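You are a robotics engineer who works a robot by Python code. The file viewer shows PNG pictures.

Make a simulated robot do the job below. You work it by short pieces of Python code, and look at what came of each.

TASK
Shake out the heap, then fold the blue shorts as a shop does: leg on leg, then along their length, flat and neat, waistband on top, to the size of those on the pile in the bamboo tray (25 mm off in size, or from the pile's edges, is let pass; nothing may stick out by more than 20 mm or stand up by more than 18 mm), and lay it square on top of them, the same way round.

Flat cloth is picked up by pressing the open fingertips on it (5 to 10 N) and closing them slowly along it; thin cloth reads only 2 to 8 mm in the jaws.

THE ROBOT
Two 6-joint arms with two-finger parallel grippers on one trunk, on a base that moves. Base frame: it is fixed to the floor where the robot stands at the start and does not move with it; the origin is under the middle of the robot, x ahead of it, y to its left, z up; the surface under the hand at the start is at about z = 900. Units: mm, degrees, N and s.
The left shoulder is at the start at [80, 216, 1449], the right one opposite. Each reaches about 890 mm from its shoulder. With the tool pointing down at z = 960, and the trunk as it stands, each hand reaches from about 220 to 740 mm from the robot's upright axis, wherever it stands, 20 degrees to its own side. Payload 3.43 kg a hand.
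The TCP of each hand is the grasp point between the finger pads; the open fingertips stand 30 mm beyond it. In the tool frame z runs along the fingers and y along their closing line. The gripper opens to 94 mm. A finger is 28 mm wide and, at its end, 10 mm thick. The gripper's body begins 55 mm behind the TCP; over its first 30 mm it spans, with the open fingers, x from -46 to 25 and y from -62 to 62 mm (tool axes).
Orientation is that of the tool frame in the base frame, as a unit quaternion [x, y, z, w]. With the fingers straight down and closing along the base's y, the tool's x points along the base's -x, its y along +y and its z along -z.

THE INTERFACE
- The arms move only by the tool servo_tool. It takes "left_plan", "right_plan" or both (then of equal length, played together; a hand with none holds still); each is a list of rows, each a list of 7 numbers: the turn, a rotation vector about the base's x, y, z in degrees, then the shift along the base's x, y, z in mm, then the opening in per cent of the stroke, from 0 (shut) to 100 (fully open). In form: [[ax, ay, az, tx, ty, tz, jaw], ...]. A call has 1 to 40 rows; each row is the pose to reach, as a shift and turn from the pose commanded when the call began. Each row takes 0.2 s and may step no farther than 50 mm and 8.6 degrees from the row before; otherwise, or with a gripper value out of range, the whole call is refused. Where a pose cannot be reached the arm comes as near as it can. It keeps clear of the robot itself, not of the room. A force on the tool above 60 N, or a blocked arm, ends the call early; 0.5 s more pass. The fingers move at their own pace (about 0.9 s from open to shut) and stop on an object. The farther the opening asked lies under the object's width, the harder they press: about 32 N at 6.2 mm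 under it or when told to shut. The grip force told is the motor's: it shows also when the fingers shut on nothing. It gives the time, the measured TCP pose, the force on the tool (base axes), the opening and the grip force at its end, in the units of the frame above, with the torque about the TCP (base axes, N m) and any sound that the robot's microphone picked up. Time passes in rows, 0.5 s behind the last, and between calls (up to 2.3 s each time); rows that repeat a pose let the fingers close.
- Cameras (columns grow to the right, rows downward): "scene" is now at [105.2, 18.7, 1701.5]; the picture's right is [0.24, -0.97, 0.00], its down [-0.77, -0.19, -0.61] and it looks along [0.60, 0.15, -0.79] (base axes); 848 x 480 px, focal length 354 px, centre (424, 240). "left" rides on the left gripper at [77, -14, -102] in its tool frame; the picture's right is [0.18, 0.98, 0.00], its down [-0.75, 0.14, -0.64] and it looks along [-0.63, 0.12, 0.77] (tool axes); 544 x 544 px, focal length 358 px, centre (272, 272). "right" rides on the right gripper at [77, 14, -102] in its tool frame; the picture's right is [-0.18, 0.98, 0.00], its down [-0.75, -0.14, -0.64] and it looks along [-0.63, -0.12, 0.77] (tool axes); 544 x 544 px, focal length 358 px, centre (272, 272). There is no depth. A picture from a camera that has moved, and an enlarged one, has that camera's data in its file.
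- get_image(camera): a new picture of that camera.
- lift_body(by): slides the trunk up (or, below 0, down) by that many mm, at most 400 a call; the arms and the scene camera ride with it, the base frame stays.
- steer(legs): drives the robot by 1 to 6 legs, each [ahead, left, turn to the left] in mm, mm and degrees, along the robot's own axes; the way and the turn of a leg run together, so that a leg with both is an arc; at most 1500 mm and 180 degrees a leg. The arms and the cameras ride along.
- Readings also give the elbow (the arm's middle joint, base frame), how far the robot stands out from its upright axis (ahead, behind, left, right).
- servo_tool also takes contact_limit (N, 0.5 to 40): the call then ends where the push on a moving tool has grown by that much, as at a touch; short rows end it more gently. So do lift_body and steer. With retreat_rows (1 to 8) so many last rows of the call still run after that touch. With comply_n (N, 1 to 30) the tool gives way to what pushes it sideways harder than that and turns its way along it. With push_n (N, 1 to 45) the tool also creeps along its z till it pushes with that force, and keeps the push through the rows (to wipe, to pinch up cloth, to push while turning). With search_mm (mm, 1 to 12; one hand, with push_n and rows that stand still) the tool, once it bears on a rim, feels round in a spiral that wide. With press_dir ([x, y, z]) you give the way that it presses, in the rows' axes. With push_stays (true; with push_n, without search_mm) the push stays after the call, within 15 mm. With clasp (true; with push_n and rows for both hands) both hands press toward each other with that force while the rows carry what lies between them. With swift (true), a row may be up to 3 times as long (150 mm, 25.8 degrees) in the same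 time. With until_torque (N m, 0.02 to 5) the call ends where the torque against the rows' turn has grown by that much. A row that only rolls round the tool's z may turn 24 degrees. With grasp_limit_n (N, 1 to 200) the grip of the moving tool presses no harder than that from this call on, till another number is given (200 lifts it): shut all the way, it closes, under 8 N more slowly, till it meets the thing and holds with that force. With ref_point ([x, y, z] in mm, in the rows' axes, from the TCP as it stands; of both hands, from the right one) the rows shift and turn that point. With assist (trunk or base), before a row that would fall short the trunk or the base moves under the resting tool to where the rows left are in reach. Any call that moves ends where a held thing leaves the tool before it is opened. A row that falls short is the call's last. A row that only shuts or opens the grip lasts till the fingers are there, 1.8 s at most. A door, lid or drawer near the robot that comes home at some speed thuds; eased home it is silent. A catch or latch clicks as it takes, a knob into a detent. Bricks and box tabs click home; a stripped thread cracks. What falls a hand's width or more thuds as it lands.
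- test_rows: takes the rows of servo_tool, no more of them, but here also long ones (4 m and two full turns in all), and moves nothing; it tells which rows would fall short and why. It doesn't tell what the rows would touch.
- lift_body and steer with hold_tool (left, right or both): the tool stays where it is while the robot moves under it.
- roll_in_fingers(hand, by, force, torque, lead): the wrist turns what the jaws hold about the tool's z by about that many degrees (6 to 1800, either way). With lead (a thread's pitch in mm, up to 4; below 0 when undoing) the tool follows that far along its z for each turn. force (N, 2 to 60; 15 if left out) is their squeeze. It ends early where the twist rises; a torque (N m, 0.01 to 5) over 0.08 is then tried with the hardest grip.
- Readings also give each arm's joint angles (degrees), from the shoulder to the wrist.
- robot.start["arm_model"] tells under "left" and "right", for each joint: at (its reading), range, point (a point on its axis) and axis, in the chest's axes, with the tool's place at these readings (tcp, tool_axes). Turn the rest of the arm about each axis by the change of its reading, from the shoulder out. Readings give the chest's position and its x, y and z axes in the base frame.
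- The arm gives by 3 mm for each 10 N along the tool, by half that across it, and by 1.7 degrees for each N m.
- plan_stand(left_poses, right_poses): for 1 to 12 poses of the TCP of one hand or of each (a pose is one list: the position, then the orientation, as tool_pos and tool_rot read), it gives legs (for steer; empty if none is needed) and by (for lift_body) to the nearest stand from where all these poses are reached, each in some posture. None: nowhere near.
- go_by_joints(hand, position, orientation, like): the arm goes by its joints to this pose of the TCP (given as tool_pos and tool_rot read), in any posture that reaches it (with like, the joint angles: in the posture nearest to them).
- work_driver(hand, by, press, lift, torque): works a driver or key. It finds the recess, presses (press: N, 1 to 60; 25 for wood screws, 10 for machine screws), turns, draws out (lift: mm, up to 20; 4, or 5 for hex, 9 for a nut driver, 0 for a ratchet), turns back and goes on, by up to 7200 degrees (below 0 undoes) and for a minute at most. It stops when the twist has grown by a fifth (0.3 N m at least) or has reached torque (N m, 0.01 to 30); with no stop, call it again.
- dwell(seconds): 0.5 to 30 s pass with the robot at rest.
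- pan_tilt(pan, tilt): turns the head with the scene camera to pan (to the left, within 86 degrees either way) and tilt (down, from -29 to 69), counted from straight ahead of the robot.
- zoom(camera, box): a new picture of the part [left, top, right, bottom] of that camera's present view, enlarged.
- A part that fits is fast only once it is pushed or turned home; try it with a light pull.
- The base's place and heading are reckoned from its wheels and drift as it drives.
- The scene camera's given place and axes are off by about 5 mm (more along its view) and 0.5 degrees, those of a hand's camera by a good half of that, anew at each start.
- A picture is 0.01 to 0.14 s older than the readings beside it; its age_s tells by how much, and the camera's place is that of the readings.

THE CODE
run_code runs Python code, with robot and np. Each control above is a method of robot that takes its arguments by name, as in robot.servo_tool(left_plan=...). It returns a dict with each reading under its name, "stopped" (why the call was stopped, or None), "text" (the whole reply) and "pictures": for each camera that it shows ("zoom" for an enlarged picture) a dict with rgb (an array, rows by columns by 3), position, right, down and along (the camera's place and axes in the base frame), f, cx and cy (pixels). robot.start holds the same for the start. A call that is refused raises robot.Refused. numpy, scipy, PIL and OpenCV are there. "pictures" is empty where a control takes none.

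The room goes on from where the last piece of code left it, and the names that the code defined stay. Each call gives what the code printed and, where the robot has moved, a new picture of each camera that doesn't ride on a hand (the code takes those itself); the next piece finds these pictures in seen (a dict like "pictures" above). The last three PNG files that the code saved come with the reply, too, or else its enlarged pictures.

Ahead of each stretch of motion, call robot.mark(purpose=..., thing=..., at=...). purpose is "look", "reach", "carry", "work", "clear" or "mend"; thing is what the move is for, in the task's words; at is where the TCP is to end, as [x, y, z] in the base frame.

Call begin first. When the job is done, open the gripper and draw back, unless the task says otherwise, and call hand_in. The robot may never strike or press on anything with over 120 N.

Request:
begin()

```text
The code runs in /workdir/runs/start0.
t: 0.0
left_tool_pos: [476.6, 424.1, 999.6]
left_tool_rot: [0.0, 1.0, 0.0, 0.0]
left_contact_force: [0.0, 0.0, 0.0]
left_ft_torque: [0.0, 0.0, 0.0]
left_width: 94.0
left_finger_force: 0.0
left_joint angles: [27.7, 17.0, 0.0, 96.2, 0.0, -113.3, -27.7]
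left_elbow: [205.0, 282.0, 1114.0]
right_tool_pos: [528.2, -132.5, 999.5]
right_tool_rot: [0.0, 1.0, 0.0, 0.0]
right_contact_force: [0.0, 0.0, 0.0]
right_ft_torque: [0.0, 0.0, 0.0]
right_width: 94.0
right_finger_force: 0.1
right_joint angles: [-10.5, 18.2, 0.0, 94.5, 0.0, -112.7, 10.5]
right_elbow: [226.0, -189.0, 1116.0]
trunk travel left (down, up): [-781.0, 59.0]
robot x, y, heading: [2.3, 4.8, -0.1]
stands out: [570.0, 330.0, 490.0, 300.0]
chest position: [0.3, 0.1, 1449.0]
chest axes: [[1.0, 0.0, -0.0002], [0.0, 1.0, -0.0001], [0.0002, 0.0001, 1.0]]
head pan, tilt: [14.0, 52.2]
at 0 s; pictures: scene
```

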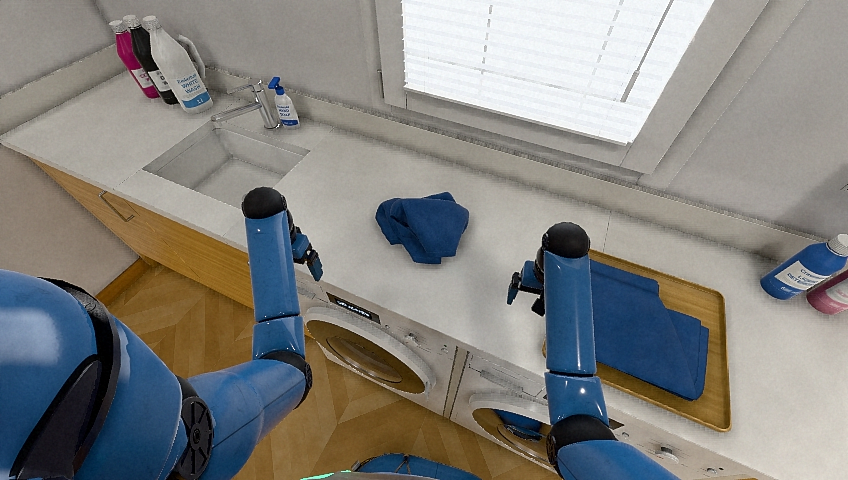

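```python
from PIL import Image
import json
print(robot.start.keys())
print(robot.start["arm_model"])
p=robot.start["pictures"]["scene"]
print({k:v for k,v in p.items() if k!='rgb'})
z1=robot.zoom(camera="scene", box=[350,160,500,290])
z2=robot.zoom(camera="scene", box=[520,220,760,450])
l=robot.get_image(camera="left"); r=robot.get_image(camera="right")
Image.fromarray(z1["pictures"]["zoom"]["rgb"]).save("z1.png")
Image.fromarray(z2["pictures"]["zoom"]["rgb"]).save("z2.png")
Image.fromarray(np.hstack([l["pictures"]["left"]["rgb"],r["pictures"]["right"]["rgb"]])).save("lr.png")
print({k:v for k,v in z1["pictures"]["zoom"].items() if k!='rgb'}, z1["pictures"]["zoom"]["rgb"].shape)
```

```text
dict_keys(['stopped', 'text', 't', 'left_tool_pos', 'left_tool_rot', 'left_contact_force', 'left_ft_torque', 'left_width', 'left_finger_force', 'left_joint angles', 'left_elbow', 'right_tool_pos', 'right_tool_rot', 'right_contact_force', 'right_ft_torque', 'right_width', 'right_finger_force', 'right_joint angles', 'right_elbow', 'trunk travel left (down, up)', 'robot x, y, heading', 'stands out', 'chest position', 'chest axes', 'head pan, tilt', 'pictures', 'arm_model'])
{'left': {'at': [27.75, 17.04, 0.0, 96.22, 0.02, -113.3, -27.74], 'range': [[-107.0, 107.0], [-66.0, 124.0], [0.0, 0.0], [2.0, 147.0], [-164.0, 164.0], [-115.0, 115.0], [-172.0, 172.0]], 'point': [[79.6, 215.5, 102.1], [79.7, 215.5, 0.2], [107.9, 230.4, -103.7], [205.0, 281.5, -335.4], [300.6, 331.7, -329.3], [476.2, 424.1, -243.9], [476.2, 424.1, -313.9]], 'axis': [[-0.0002, -0.0001, 1.0], [0.4655, -0.885, 0.0001], [0.0, 0.0, 0.0], [0.4655, -0.885, 0.0001], [-0.813, -0.4277, -0.3951], [0.4654, -0.8851, 0.0003], [0.0002, 0.0005, 1.0]], 'slides': [False, False, False, False, False, False, False], 'tcp': [476.1, 424.0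, -448.9], 'tool_axes': [[-1.0, 0.0001, 0.0002], [0.0001, 1.0, -0.0005], [-0.0002, -0.0005, -1.0]]}, 'right': {'at': [-10.5, 18.21, 0.0, 94.48, 0.02, -112.7, 10.53], 'range': [[-107.0, 107.0], [-66.0, 124.0], [0.0, 0.0], [2.0, 147.0], [-164.0, 164.0], [-115.0, 115.0], [-172.0, 172.0]], 'point': [[79.6, -215.7, 102.1], [79.7, -215.7, 0.2], [113.1, -209.5, -103.1], [225.7, -188.7, -332.5], [331.9, -169.0, -327.4], [527.8, -132.7, -244.0], [527.8, -132.7, -314.0]], 'axis': [[0.0002, 0.0001, -1.0], [0.1822, -0.9833, 0.0], [0.0, 0.0, 0.0], [0.1822, -0.9833, 0.0], [0.9071, 0.1681, 0.386], [0.1823, -0.9832, -0.0003], [0.0, 0.0003, -1.0]], 'slides': [False, False, False, False, False, False, False], 'tcp': [527.8, -132.6, -449.0], 'tool_axes': [[-1.0, 0.0005, 0.0], [0.0005, 1.0, 0.0003], [0.0, 0.0003, -1.0]]}}
{'position': array([ 105.2,   18.7, 1701.5]), 'right': array([ 0.2417, -0.9703,  0.    ]), 'down': array([-0.7665, -0.1909, -0.6133]), 'along': array([ 0.5951,  0.1482, -0.7899]), 'f': 353.6, 'cx': 424.0, 'cy': 240.0, 'age_s': 0.084}
{'position': array([ 105.2,   18.7, 1701.5]), 'right': array([ 0.2417, -0.9703,  0.    ]), 'down': array([-0.7665, -0.1909, -0.6133]), 'along': array([ 0.5951,  0.1482, -0.7899]), 'f': 1305.6, 'cx': 420.3, 'cy': 295.4, 'age_s': 0.084} (480, 848, 3)
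at 0 s; pictures: z1.png, z2.png, lr.png
```

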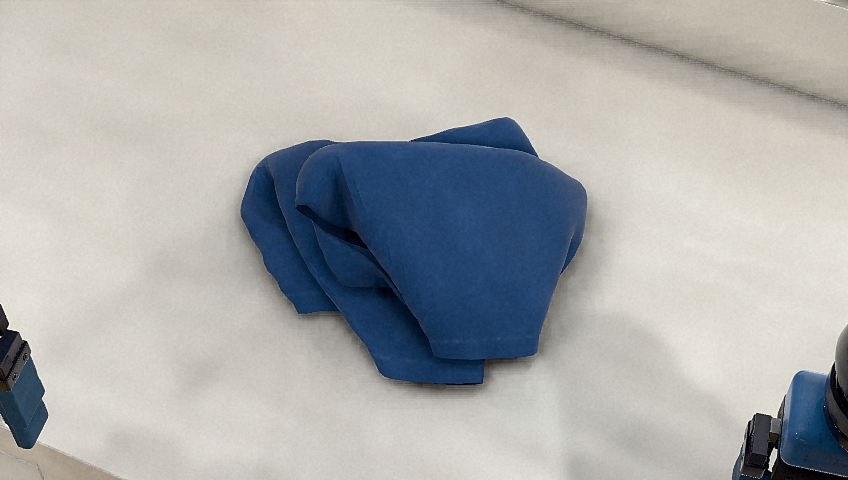

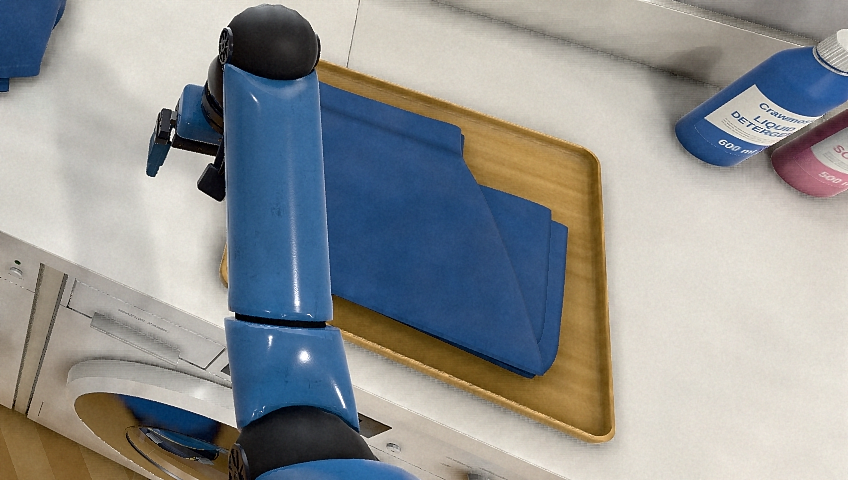

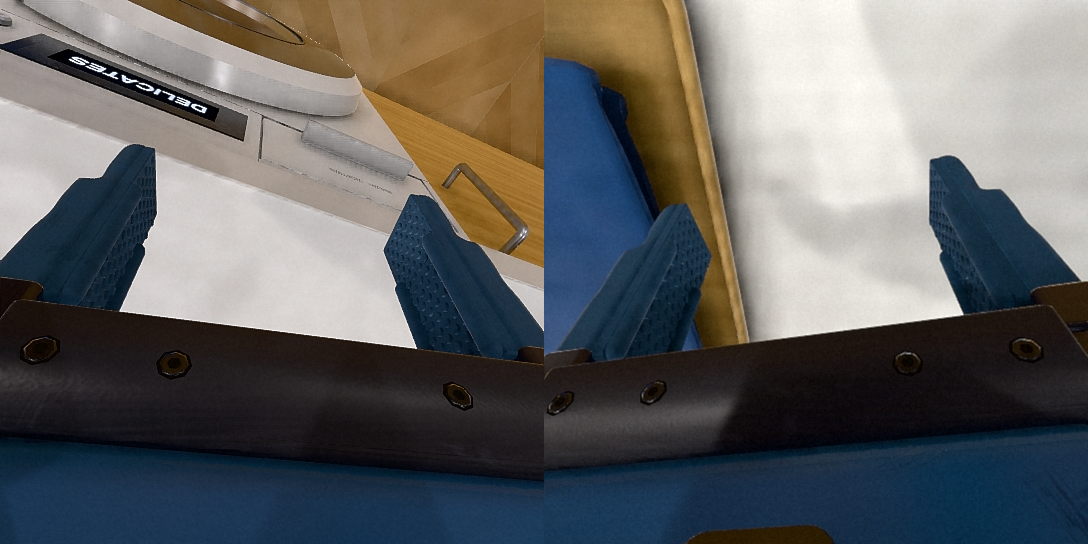

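```python
import cv2
from scipy.spatial.transform import Rotation as Rot
def ray(p,u,v):
    d=np.array(p['along'])+np.array(p['right'])*(u-p['cx'])/p['f']+np.array(p['down'])*(v-p['cy'])/p['f']
    return d/np.linalg.norm(d)
def bp(p,u,v,z=900):
    d=ray(p,u,v); o=np.array(p['position']); return o+d*(z-o[2])/d[2]
def proj(p,P):
    P=np.asarray(P,float)-np.array(p['position'])
    zz=P@np.array(p['along'])
    return np.stack([p['cx']+p['f']*(P@np.array(p['right']))/zz, p['cy']+p['f']*(P@np.array(p['down']))/zz],-1)
def top(p,x0,x1,y0,y1,z=900,s=1.0,grid=50,img=None):
    # image up = +x, left = +y
    xs=np.arange(x1,x0,-1/s); ys=np.arange(y1,y0,-1/s)
    X,Y=np.meshgrid(xs,ys,indexing='ij')
    uv=proj(p,np.stack([X,Y,np.full_like(X,z)],-1)).astype(np.float32)
    im=cv2.remap(np.ascontiguousarray(p['rgb'] if img is None else img),uv[...,0],uv[...,1],cv2.INTER_CUBIC)
    if grid:
        ov=im.copy()
        for x in range(int(np.ceil(x0/grid))*grid,int(x1),grid):
            r_=int((x1-x)*s); cv2.line(ov,(0,r_),(im.shape[1],r_),(255,255,0),1)
        for y in range(int(np.ceil(y0/grid))*grid,int(y1),grid):
            c=int((y1-y)*s); cv2.line(ov,(c,0),(c,im.shape[0]),(255,255,0),1)
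        im=cv2.addWeighted(im,0.75,ov,0.25,0)
        for x in range(int(np.ceil(x0/grid))*grid,int(x1),grid):
            cv2.putText(im,str(x),(0,int((x1-x)*s)-2),cv2.FONT_HERSHEY_SIMPLEX,0.4,(255,0,0),1)
        for y in range(int(np.ceil(y0/grid))*grid,int(y1),grid):
            cv2.putText(im,str(y),(int((y1-y)*s)-10,12),cv2.FONT_HERSHEY_SIMPLEX,0.4,(255,0,0),1)
    return im
def save(a,n): Image.fromarray(a).save(n)
def bright(a,g=0.6): return (255*(a/255.)**g).astype(np.uint8)
p0=p
save(top(p,200,1100,-900,900,s=0.8,grid=100),"t.png")
save(top(z2["pictures"]["zoom"],250,800,-700,-100,z=915,s=1.6),"t2.png")
z3=robot.zoom(camera="scene", box=[365,180,480,275])["pictures"]["zoom"]
save(bright(z3['rgb']),"z3.png")
```

```text
at 0 s; pictures: t.png, t2.png, z3.png
```

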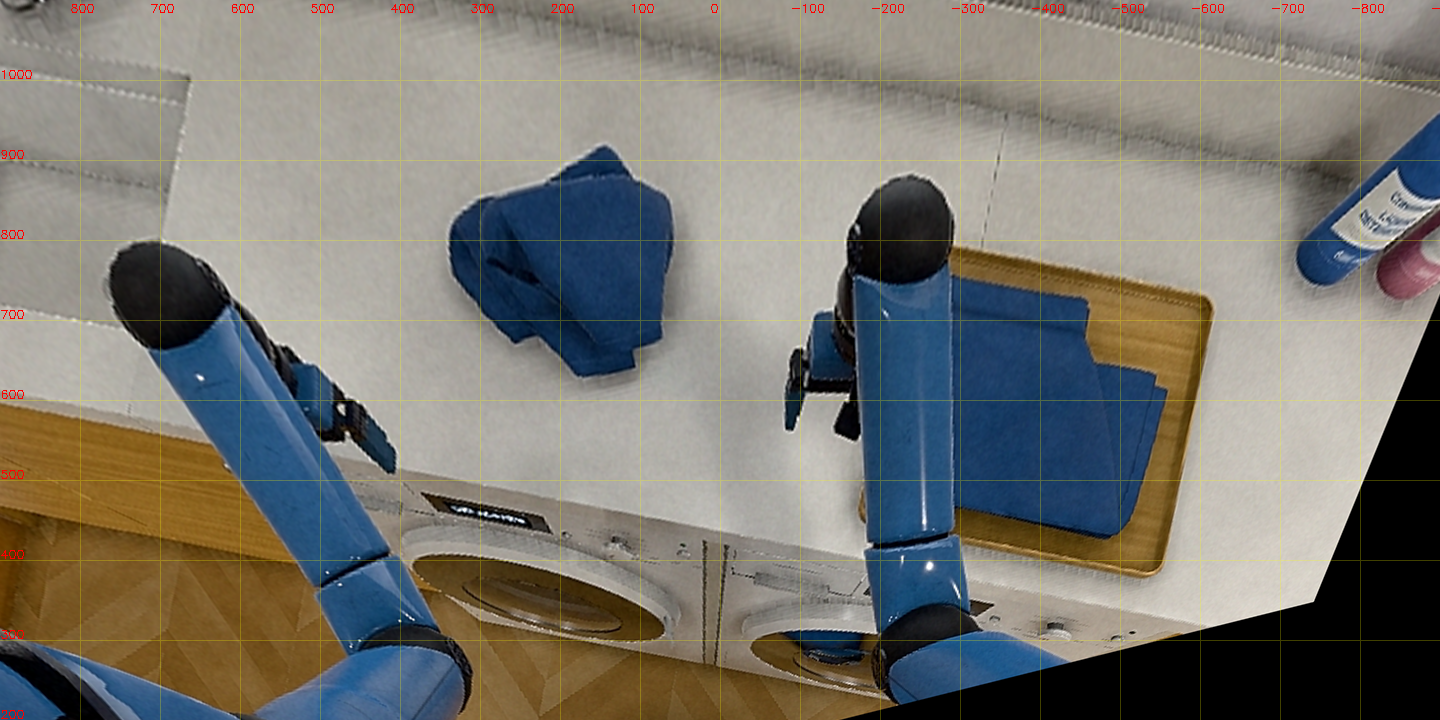

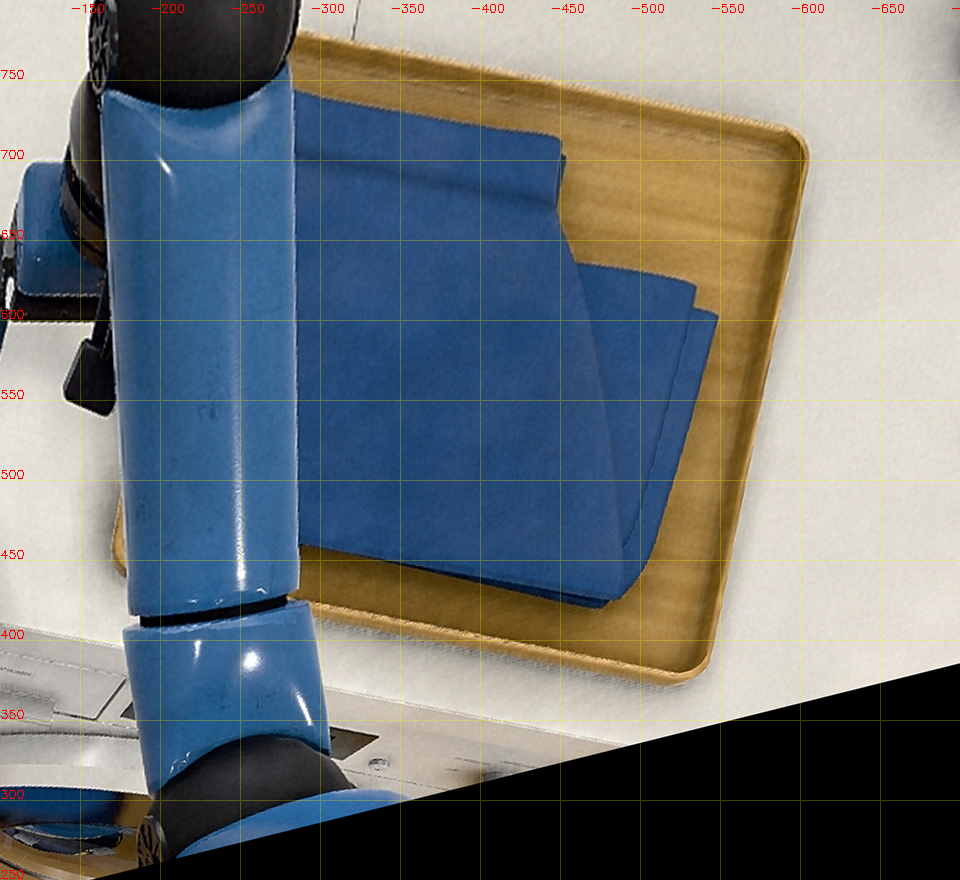

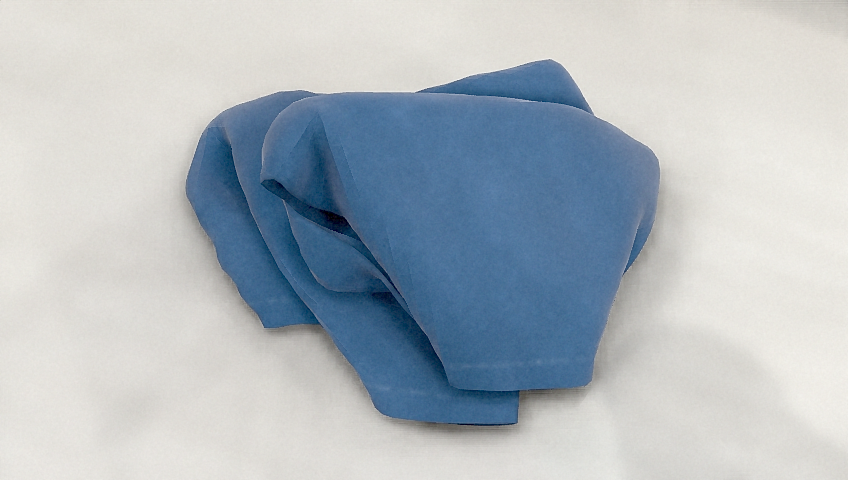

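```python
def enh(a):
    g=a.astype(np.float32)
    b=g[...,2]; m=(g[...,2]>g[...,0]*1.4)
    lo,hi=np.percentile(g[m].sum(-1),[0.5,99.8])
    s=g.sum(-1)
    return np.repeat((np.clip((s-lo)/(hi-lo+1e-6),0,1)*255).astype(np.uint8)[...,None],3,-1)
za=robot.zoom(camera="scene", box=[370,190,440,250])["pictures"]["zoom"]
print(za['f'],za['rgb'].shape)
save(cv2.resize(enh(za['rgb']),None,fx=1.7,fy=1.7,interpolation=cv2.INTER_CUBIC),"za.png")
zb=robot.zoom(camera="scene", box=[365,185,480,270])["pictures"]["zoom"]
save(cv2.resize(enh(zb['rgb']),None,fx=1.7,fy=1.7,interpolation=cv2.INTER_CUBIC),"zb.png")
zc=robot.zoom(camera="scene", box=[590,250,730,410])["pictures"]["zoom"]
save(cv2.resize(bright(zc['rgb']),None,fx=1.7,fy=1.7,interpolation=cv2.INTER_CUBIC),"zc.png")
```

```text
2828.8 (480, 848, 3)
at 0 s; pictures: za.png, zb.png, zc.png
```

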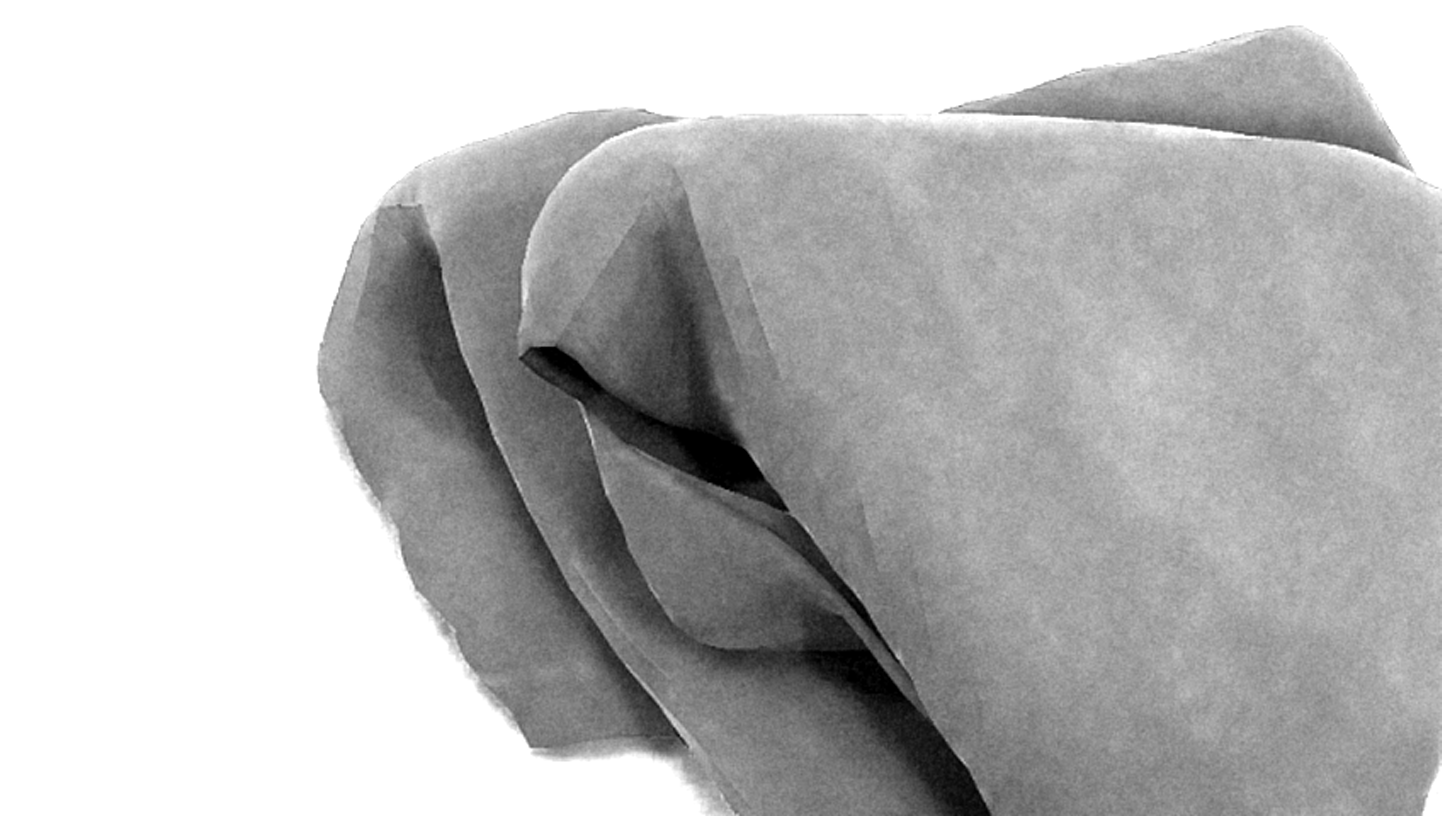

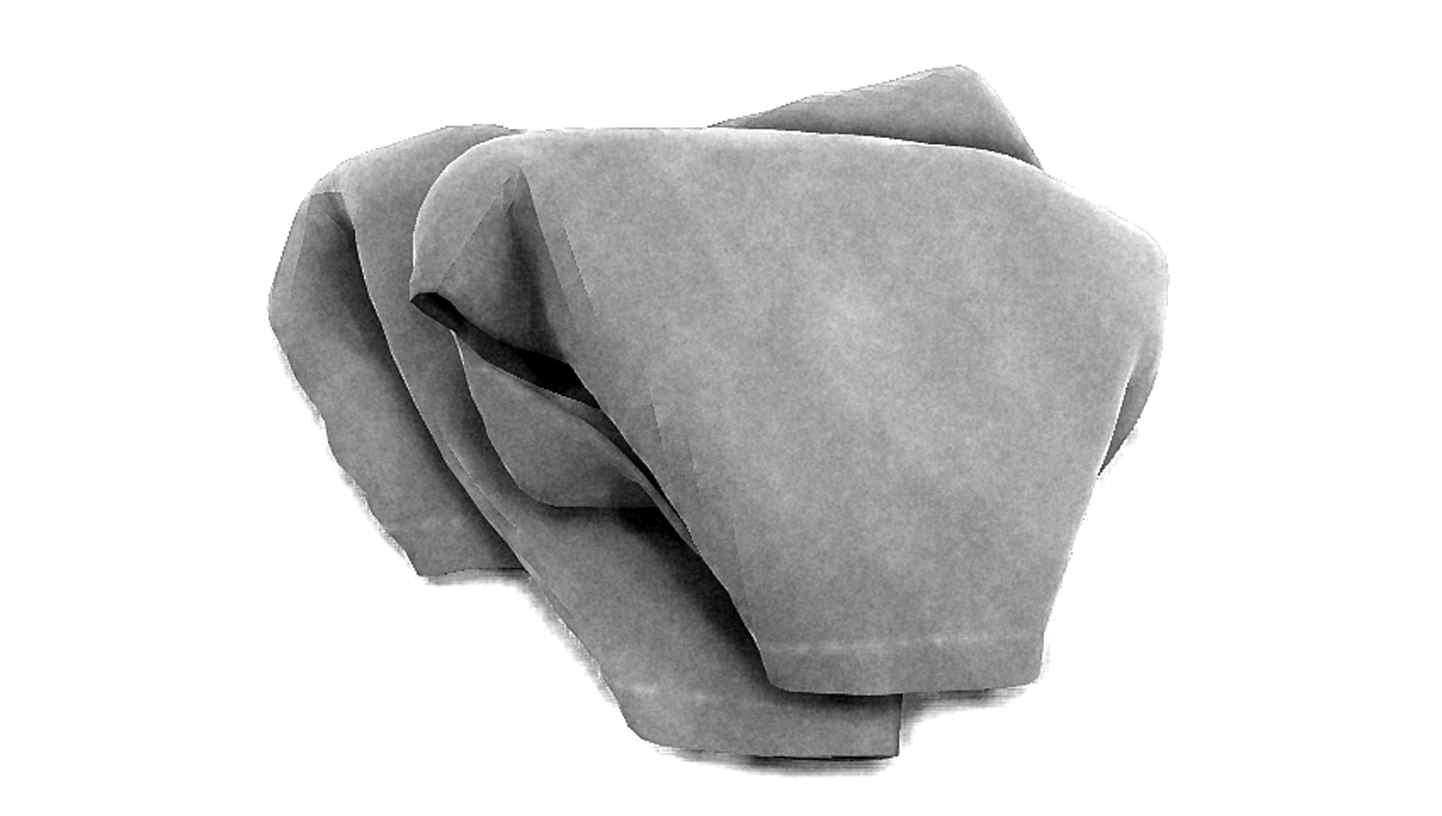

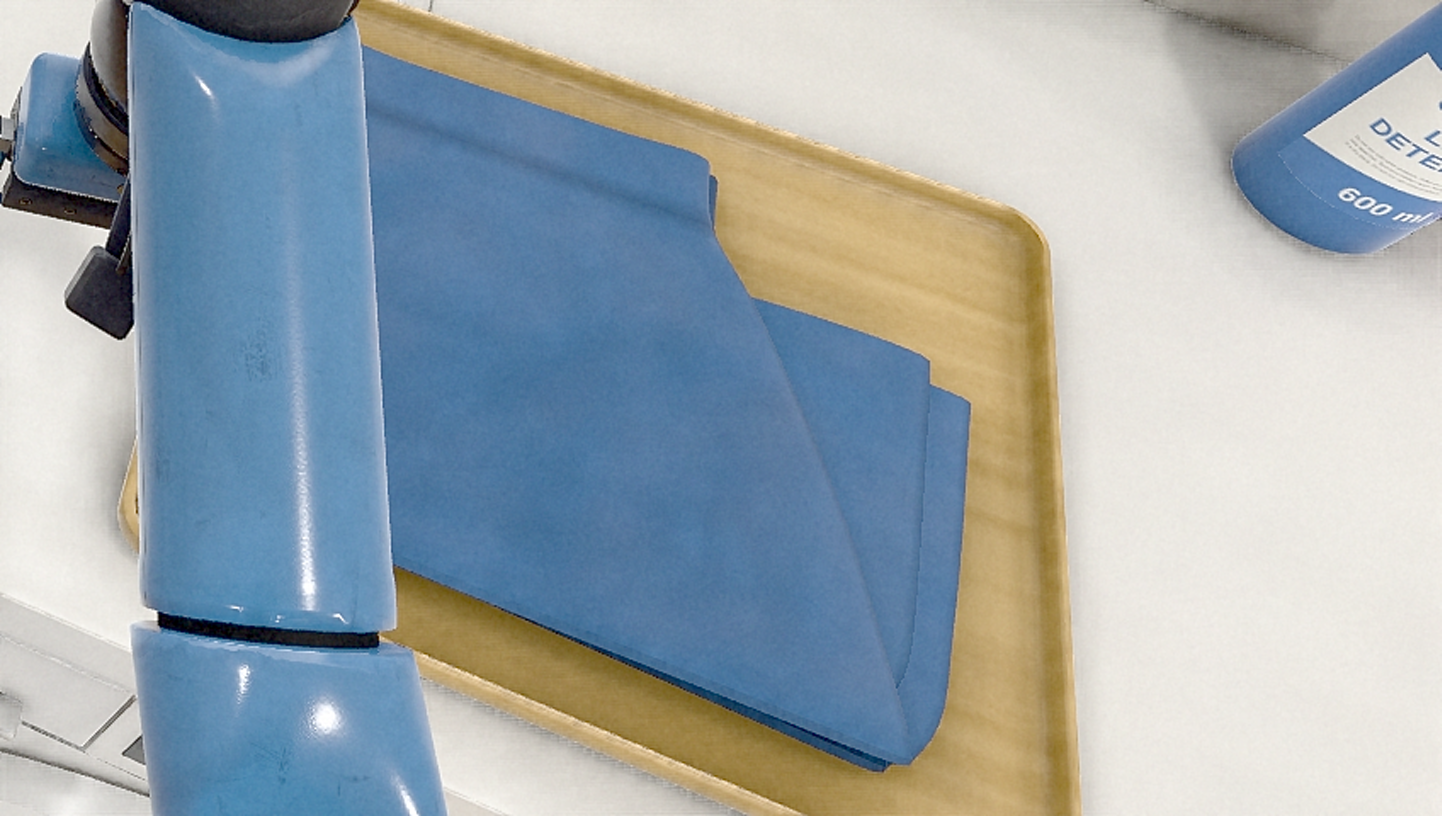

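```python
def zavg(cam,box,n=4):
    acc=[]
    for i in range(n):
        z=robot.zoom(camera=cam, box=box)["pictures"]["zoom"]; acc.append(z['rgb'].astype(np.float32))
    z=dict(z); z['rgb']=np.mean(acc,0).astype(np.uint8); return z
za=zavg("scene",[415,185,480,230])
save(cv2.resize(bright(za['rgb']),None,fx=1.5,fy=1.5,interpolation=cv2.INTER_CUBIC),"za.png")
zb=zavg("scene",[380,225,470,270])
save(cv2.resize(bright(zb['rgb']),None,fx=1.5,fy=1.5,interpolation=cv2.INTER_CUBIC),"zb.png")
# counter edge, tray
for uv in [(120,194),(240,250),(330,286),(460,342),(540,378),(700,454)]:
    print(uv,bp(p0,*uv).round())
zz=z2["pictures"]["zoom"]
for uv in [(320,61),(585,148),(600,160),(613,430),(595,442),(340,335)]:
    print(uv,bp(zz,*uv,z=920).round())
```

```text
(120, 194) [ 655. 1156.  900.]
(240, 250) [550. 662. 900.]
(330, 286) [503. 370. 900.]
(460, 342) [436.  14. 900.]
(540, 378) [ 397. -172.  900.]
(700, 454) [ 326. -482.  900.]
(320, 61) [ 773. -285.  920.]
(585, 148) [ 715. -590.  920.]
(600, 160) [ 701. -603.  920.]
(613, 430) [ 387. -539.  920.]
(595, 442) [ 372. -519.  920.]
(340, 335) [ 416. -291.  920.]
at 0 s; pictures: za.png, zb.png
```

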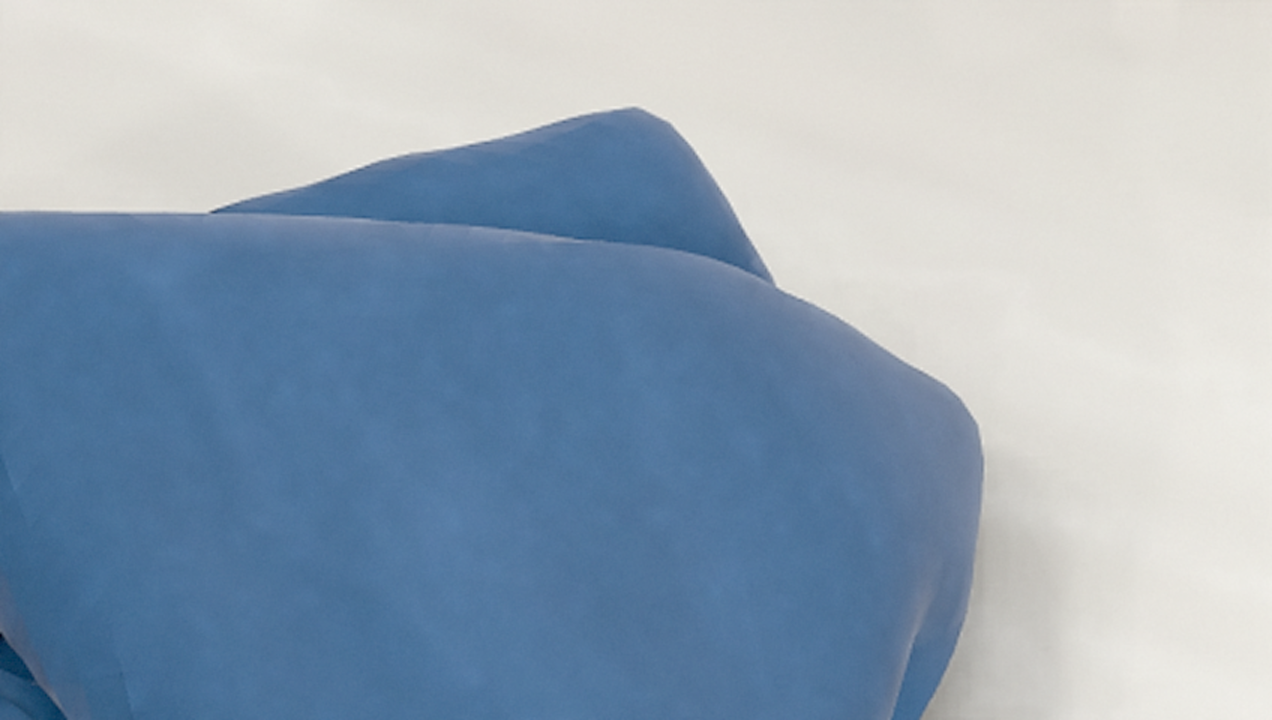

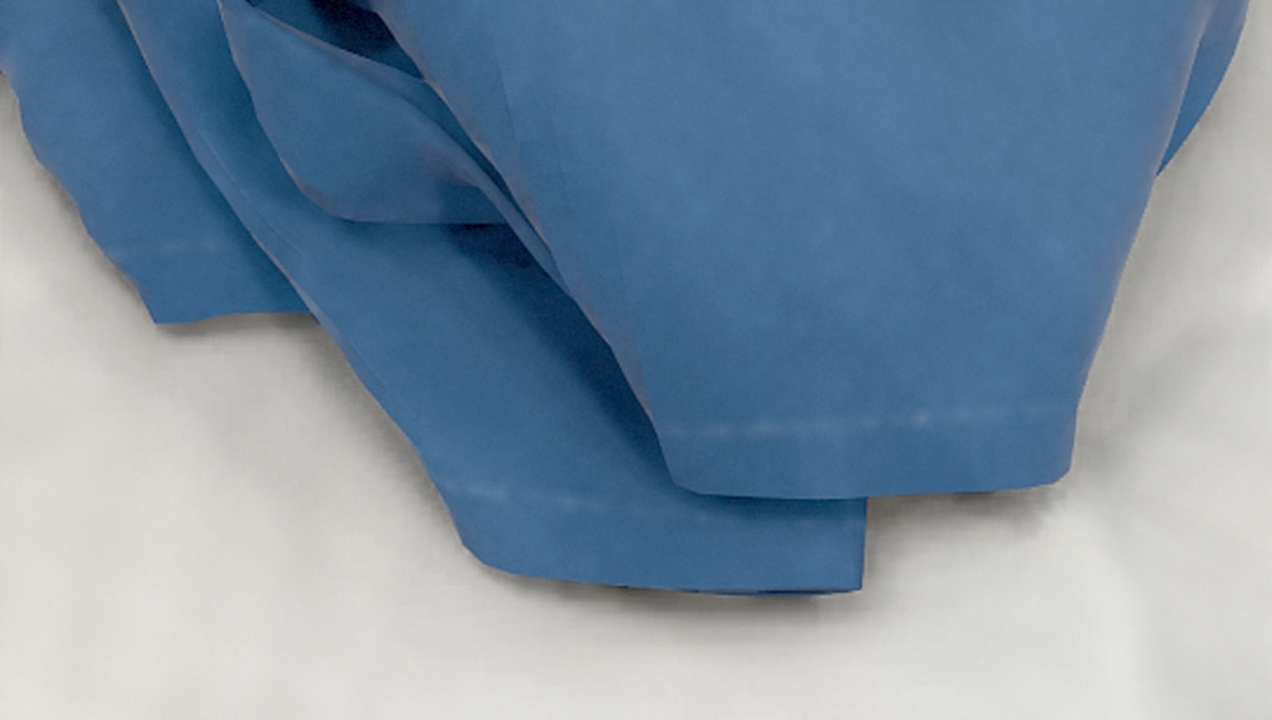

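```python
from scipy.optimize import least_squares
AM=robot.start["arm_model"]
S=robot.start
def fk_chest(h,q):
    m=AM[h]; R=np.eye(3); t=np.zeros(3); pts=[]
    for i in range(7):
        ax=np.array(m['axis'][i]); pt=np.array(m['point'][i])
        pts.append(R@pt+t)
        if np.linalg.norm(ax)<0.5: continue
        Ri=Rot.from_rotvec(ax/np.linalg.norm(ax)*np.radians(q[i]-m['at'][i])).as_matrix()
        t=t+R@(pt-Ri@pt); R=R@Ri
    return R@np.array(m['tcp'])+t, R@np.array(m['tool_axes']).T, pts
def ik(h,P,R,chest,head,q0):
    C=Rot.from_euler('z',head,degrees=True).as_matrix()
    Pc=C.T@(np.array(P,float)-np.array(chest)); Rc=C.T@R
    idx=[0,1,3,4,5,6]; rg=np.array(AM[h]['range'])[idx]
    def f(x):
        q=np.zeros(7); q[idx]=x
        p,r,_=fk_chest(h,q)
        return np.r_[p-Pc, 200*Rot.from_matrix(r@Rc.T).as_rotvec()]
    x0=np.clip(np.array(q0,float)[idx],rg[:,0]+.1,rg[:,1]-.1)
    s=least_squares(f,x0,bounds=(rg[:,0],rg[:,1]))
    q=np.zeros(7); q[idx]=s.x
    return q, np.linalg.norm(s.fun)
# counter edge fit
ze=robot.zoom(camera="scene", box=[300,250,560,400])["pictures"]["zoom"]
save(ze['rgb'],"ze.png")
save(top(ze,330,600,-200,450,s=2,grid=50),"t.png")
```

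```text
at 0 s; pictures: ze.png, t.png
```

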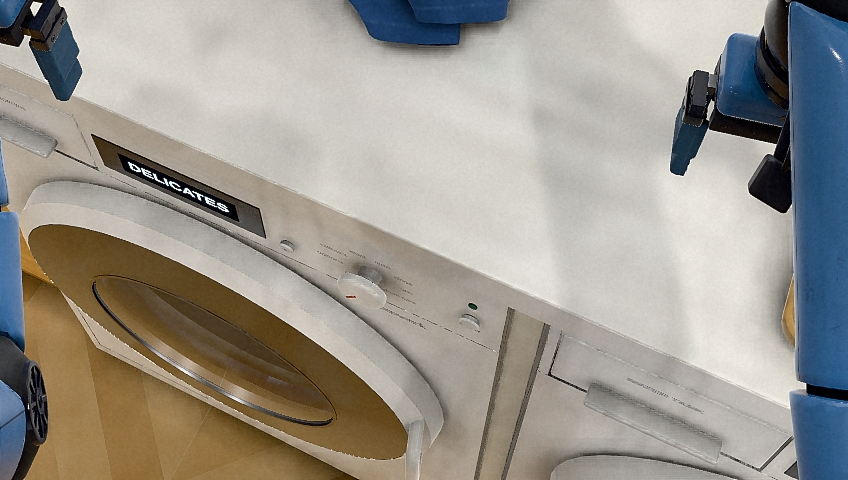

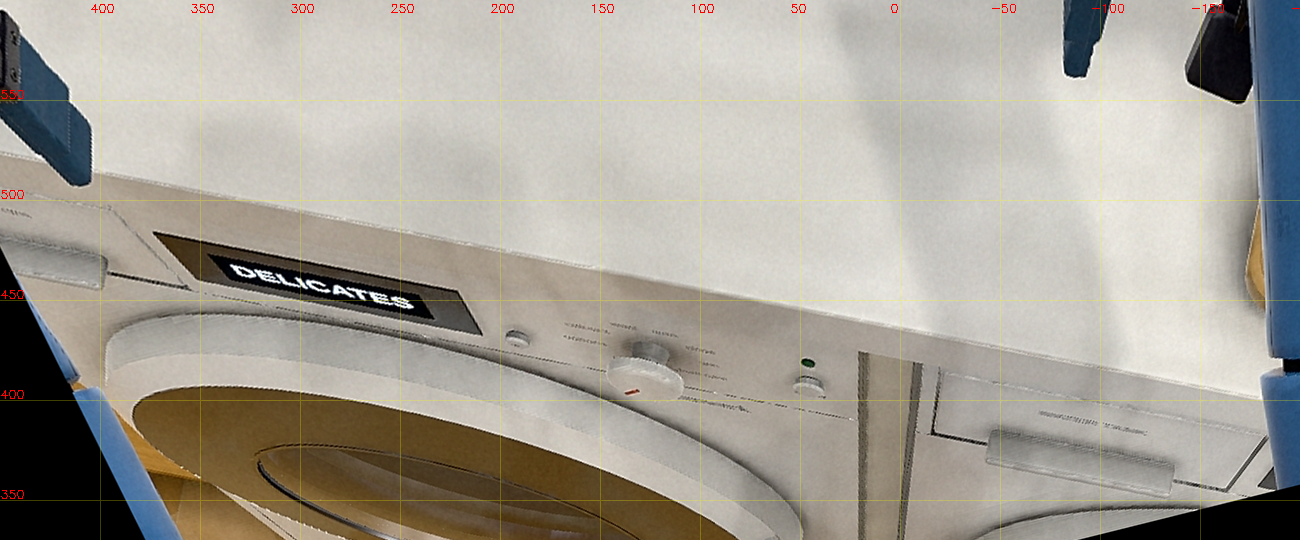

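```python
TH=-11.1
CR=Rot.from_euler('z',TH,degrees=True).as_matrix()   # counter frame -> base frame
def B(u,v,z): return CR@np.array([u,v,z],float)
def Cn(P): return CR.T@np.array(P,float)
def pc(p):
    q=dict(p)
    for k in ('position','right','down','along'): q[k]=Cn(p[k])
    return q
def upd(r):
    global S
    S={**S,**{k:v for k,v in r.items() if k!='pictures'}}
    return r
def show(r):
    print('stopped:',r.get('stopped'),'t',r.get('t'))
    for h in ('left','right'):
        if h+'_tool_pos' in r:
            print(h,'C',Cn(r[h+'_tool_pos']).round(1),'F',Cn(r[h+'_contact_force']).round(1),'w',r[h+'_width'],'g',r[h+'_finger_force'],'q',r[h+'_joint angles'])
def leg_to(u,v,head):
    x,y,hd=S['robot x, y, heading']
    d=B(u,v,0)[:2]-np.array([x,y]); dth=(TH+head)-hd
    a=np.radians(hd+dth/2); k=np.sinc(np.radians(dth)/2/np.pi)
    return [float((d[0]*np.cos(a)+d[1]*np.sin(a))/k), float((-d[0]*np.sin(a)+d[1]*np.cos(a))/k), float(dth)]
leg=leg_to(40,320,0); print(leg)
robot.mark(purpose="reach", thing="heap of blue shorts", at=B(590,740,1000).tolist())
r=upd(robot.steer(legs=[leg])); print(r['text'])
```

```text
[68.77143274505005, 310.1675507286983, -11.0]
t: 2.7
left_tool_pos: [648.4, 626.8, 998.6]
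left_tool_rot: [0.097, 0.995, -0.001, -0.001]
left_contact_force: [-2.2, -1.4, 1.1]
left_ft_torque: [0.14, -0.23, -0.05]
left_width: 94.0
left_finger_force: 0.1
left_joint angles: [27.7, 17.0, 0.0, 96.2, 0.0, -113.3, -27.7]
left_elbow: [354.0, 538.0, 1113.0]
right_tool_pos: [592.5, 70.6, 999.4]
right_tool_rot: [0.097, 0.995, -0.001, 0.0]
right_contact_force: [0.6, -1.1, 0.8]
right_ft_torque: [-0.01, 0.02, -0.05]
right_width: 94.0
right_finger_force: 0.0
right_joint angles: [-10.5, 18.2, 0.0, 94.5, 0.0, -112.7, 10.5]
right_elbow: [284.0, 72.0, 1116.0]
trunk travel left (down, up): [-781.0, 59.0]
robot x, y, heading: [99.6, 298.7, -10.9]
stands out: [580.0, 380.0, 490.0, 360.0]
chest position: [100.2, 302.4, 1449.0]
chest axes: [[0.9815, -0.1917, -0.0008], [0.1917, 0.9815, -0.0015], [0.0011, 0.0013, 1.0]]
head pan, tilt: [14.0, 52.2]
at 3 s; pictures: scene
```

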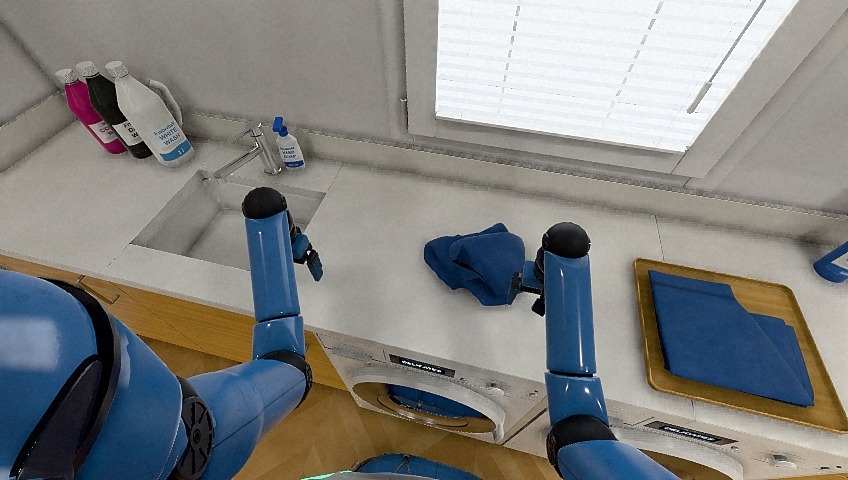

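```python
p1=seen['scene']
pile1=robot.zoom(camera="scene", box=[625,250,848,440])["pictures"]["zoom"]
heap1=robot.zoom(camera="scene", box=[415,215,535,310])["pictures"]["zoom"]
rr=robot.get_image(camera="right")["pictures"]["right"]
save(bright(top(pc(pile1),400,850,-520,-50,z=925,s=2.2)),"t.png")
save(cv2.resize(bright(pile1['rgb']),None,fx=1.6,fy=1.6,interpolation=cv2.INTER_CUBIC),"z1.png")
im=np.zeros((544,848+544,3),np.uint8); im[:480,:848]=bright(heap1['rgb']); im[:,848:]=bright(rr['rgb'])
save(im,"z2.png")
```

```text
at 3 s; pictures: t.png, z1.png, z2.png
```

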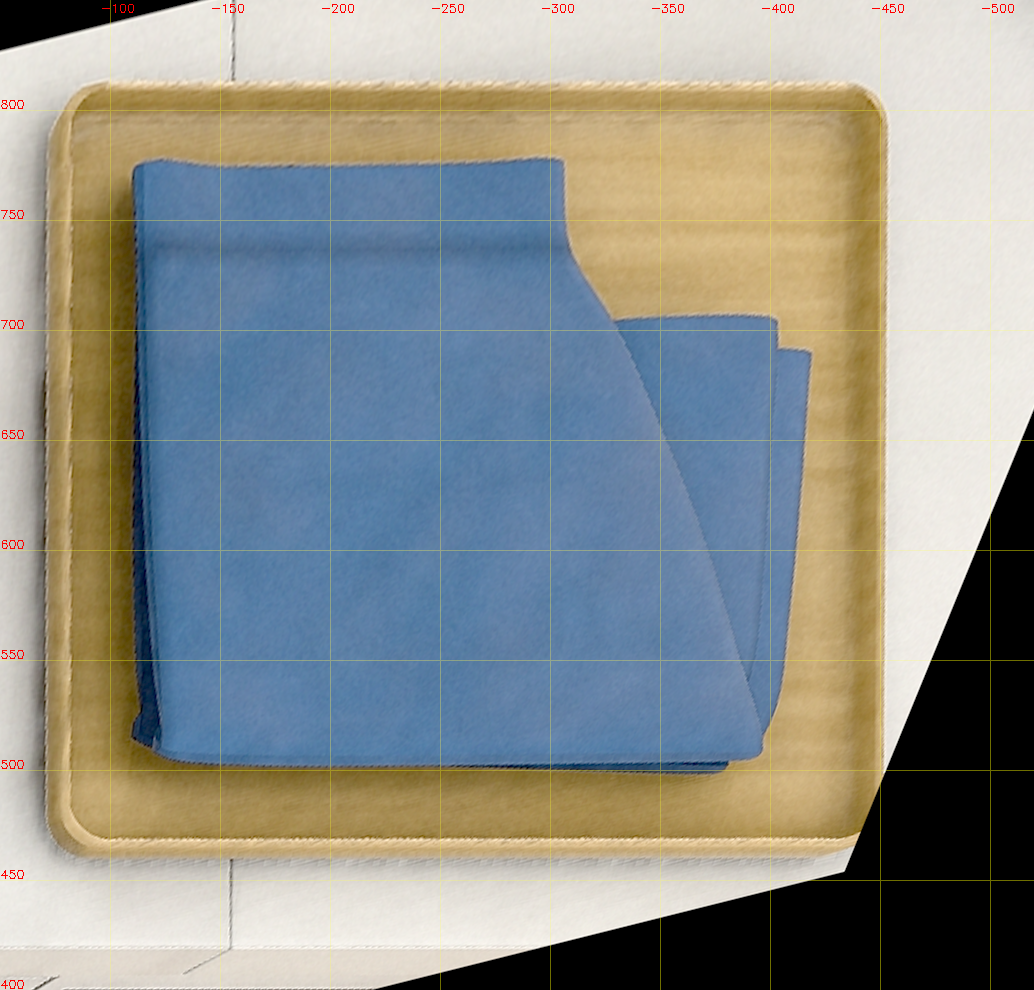

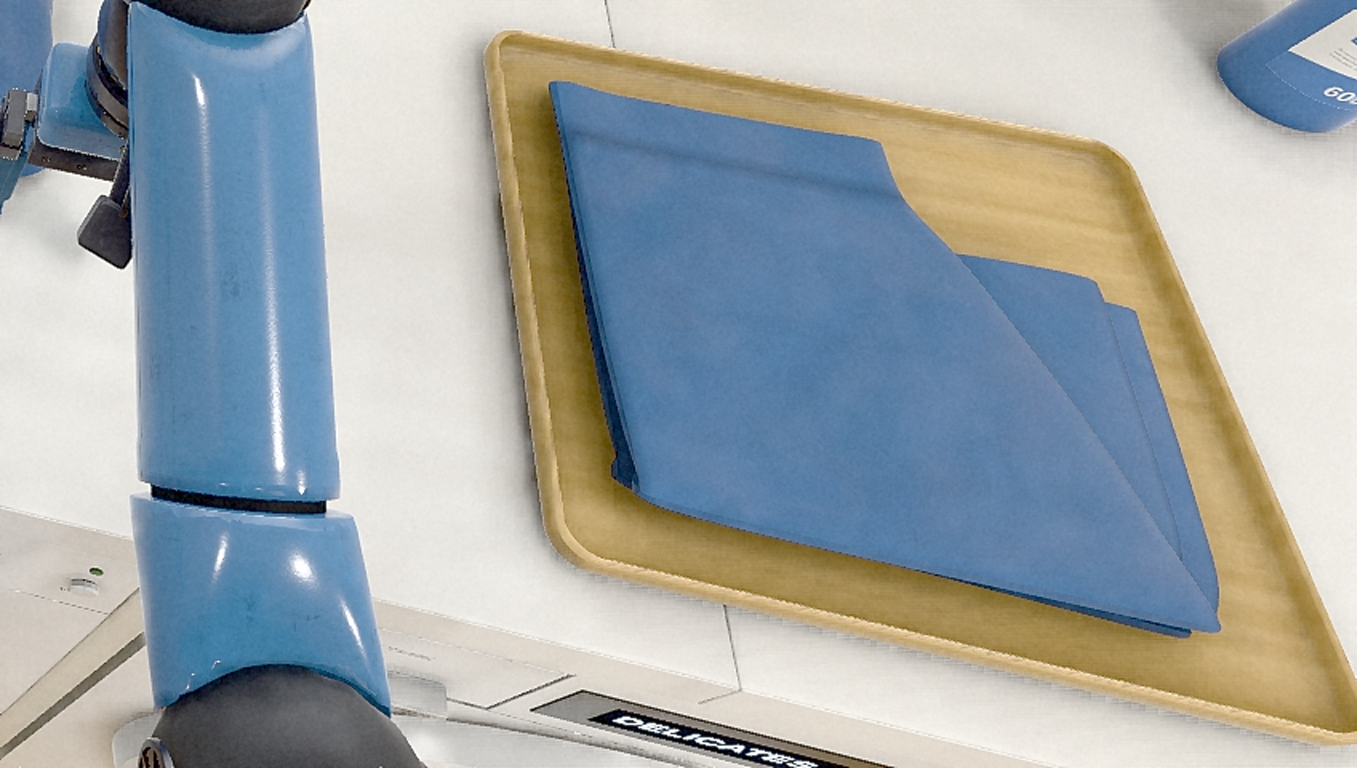

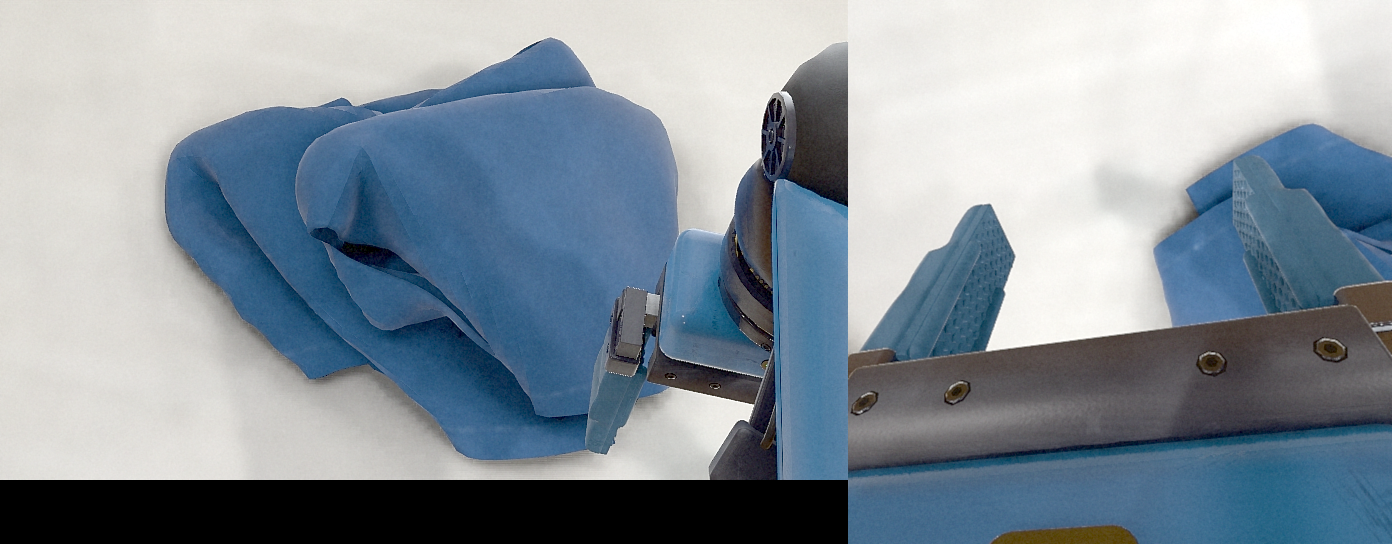

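```python
zr=robot.zoom(camera="right", box=[280,110,544,340])["pictures"]["zoom"]
save(cv2.resize(bright(zr['rgb'],0.7),None,fx=2,fy=2,interpolation=cv2.INTER_CUBIC),"z1.png")
zs=robot.zoom(camera="scene", box=[435,265,525,315])["pictures"]["zoom"]
save(cv2.resize(bright(zs['rgb'],0.6),None,fx=1.6,fy=1.6,interpolation=cv2.INTER_CUBIC),"z2.png")
a=top(pc(z3),560,900,150,520,z=910,s=2); b=top(pc(heap1),560,900,150,520,z=910,s=2)
save(bright(np.hstack([a,b])),"t.png")
```

```text
at 3 s; pictures: z1.png, z2.png, t.png
```

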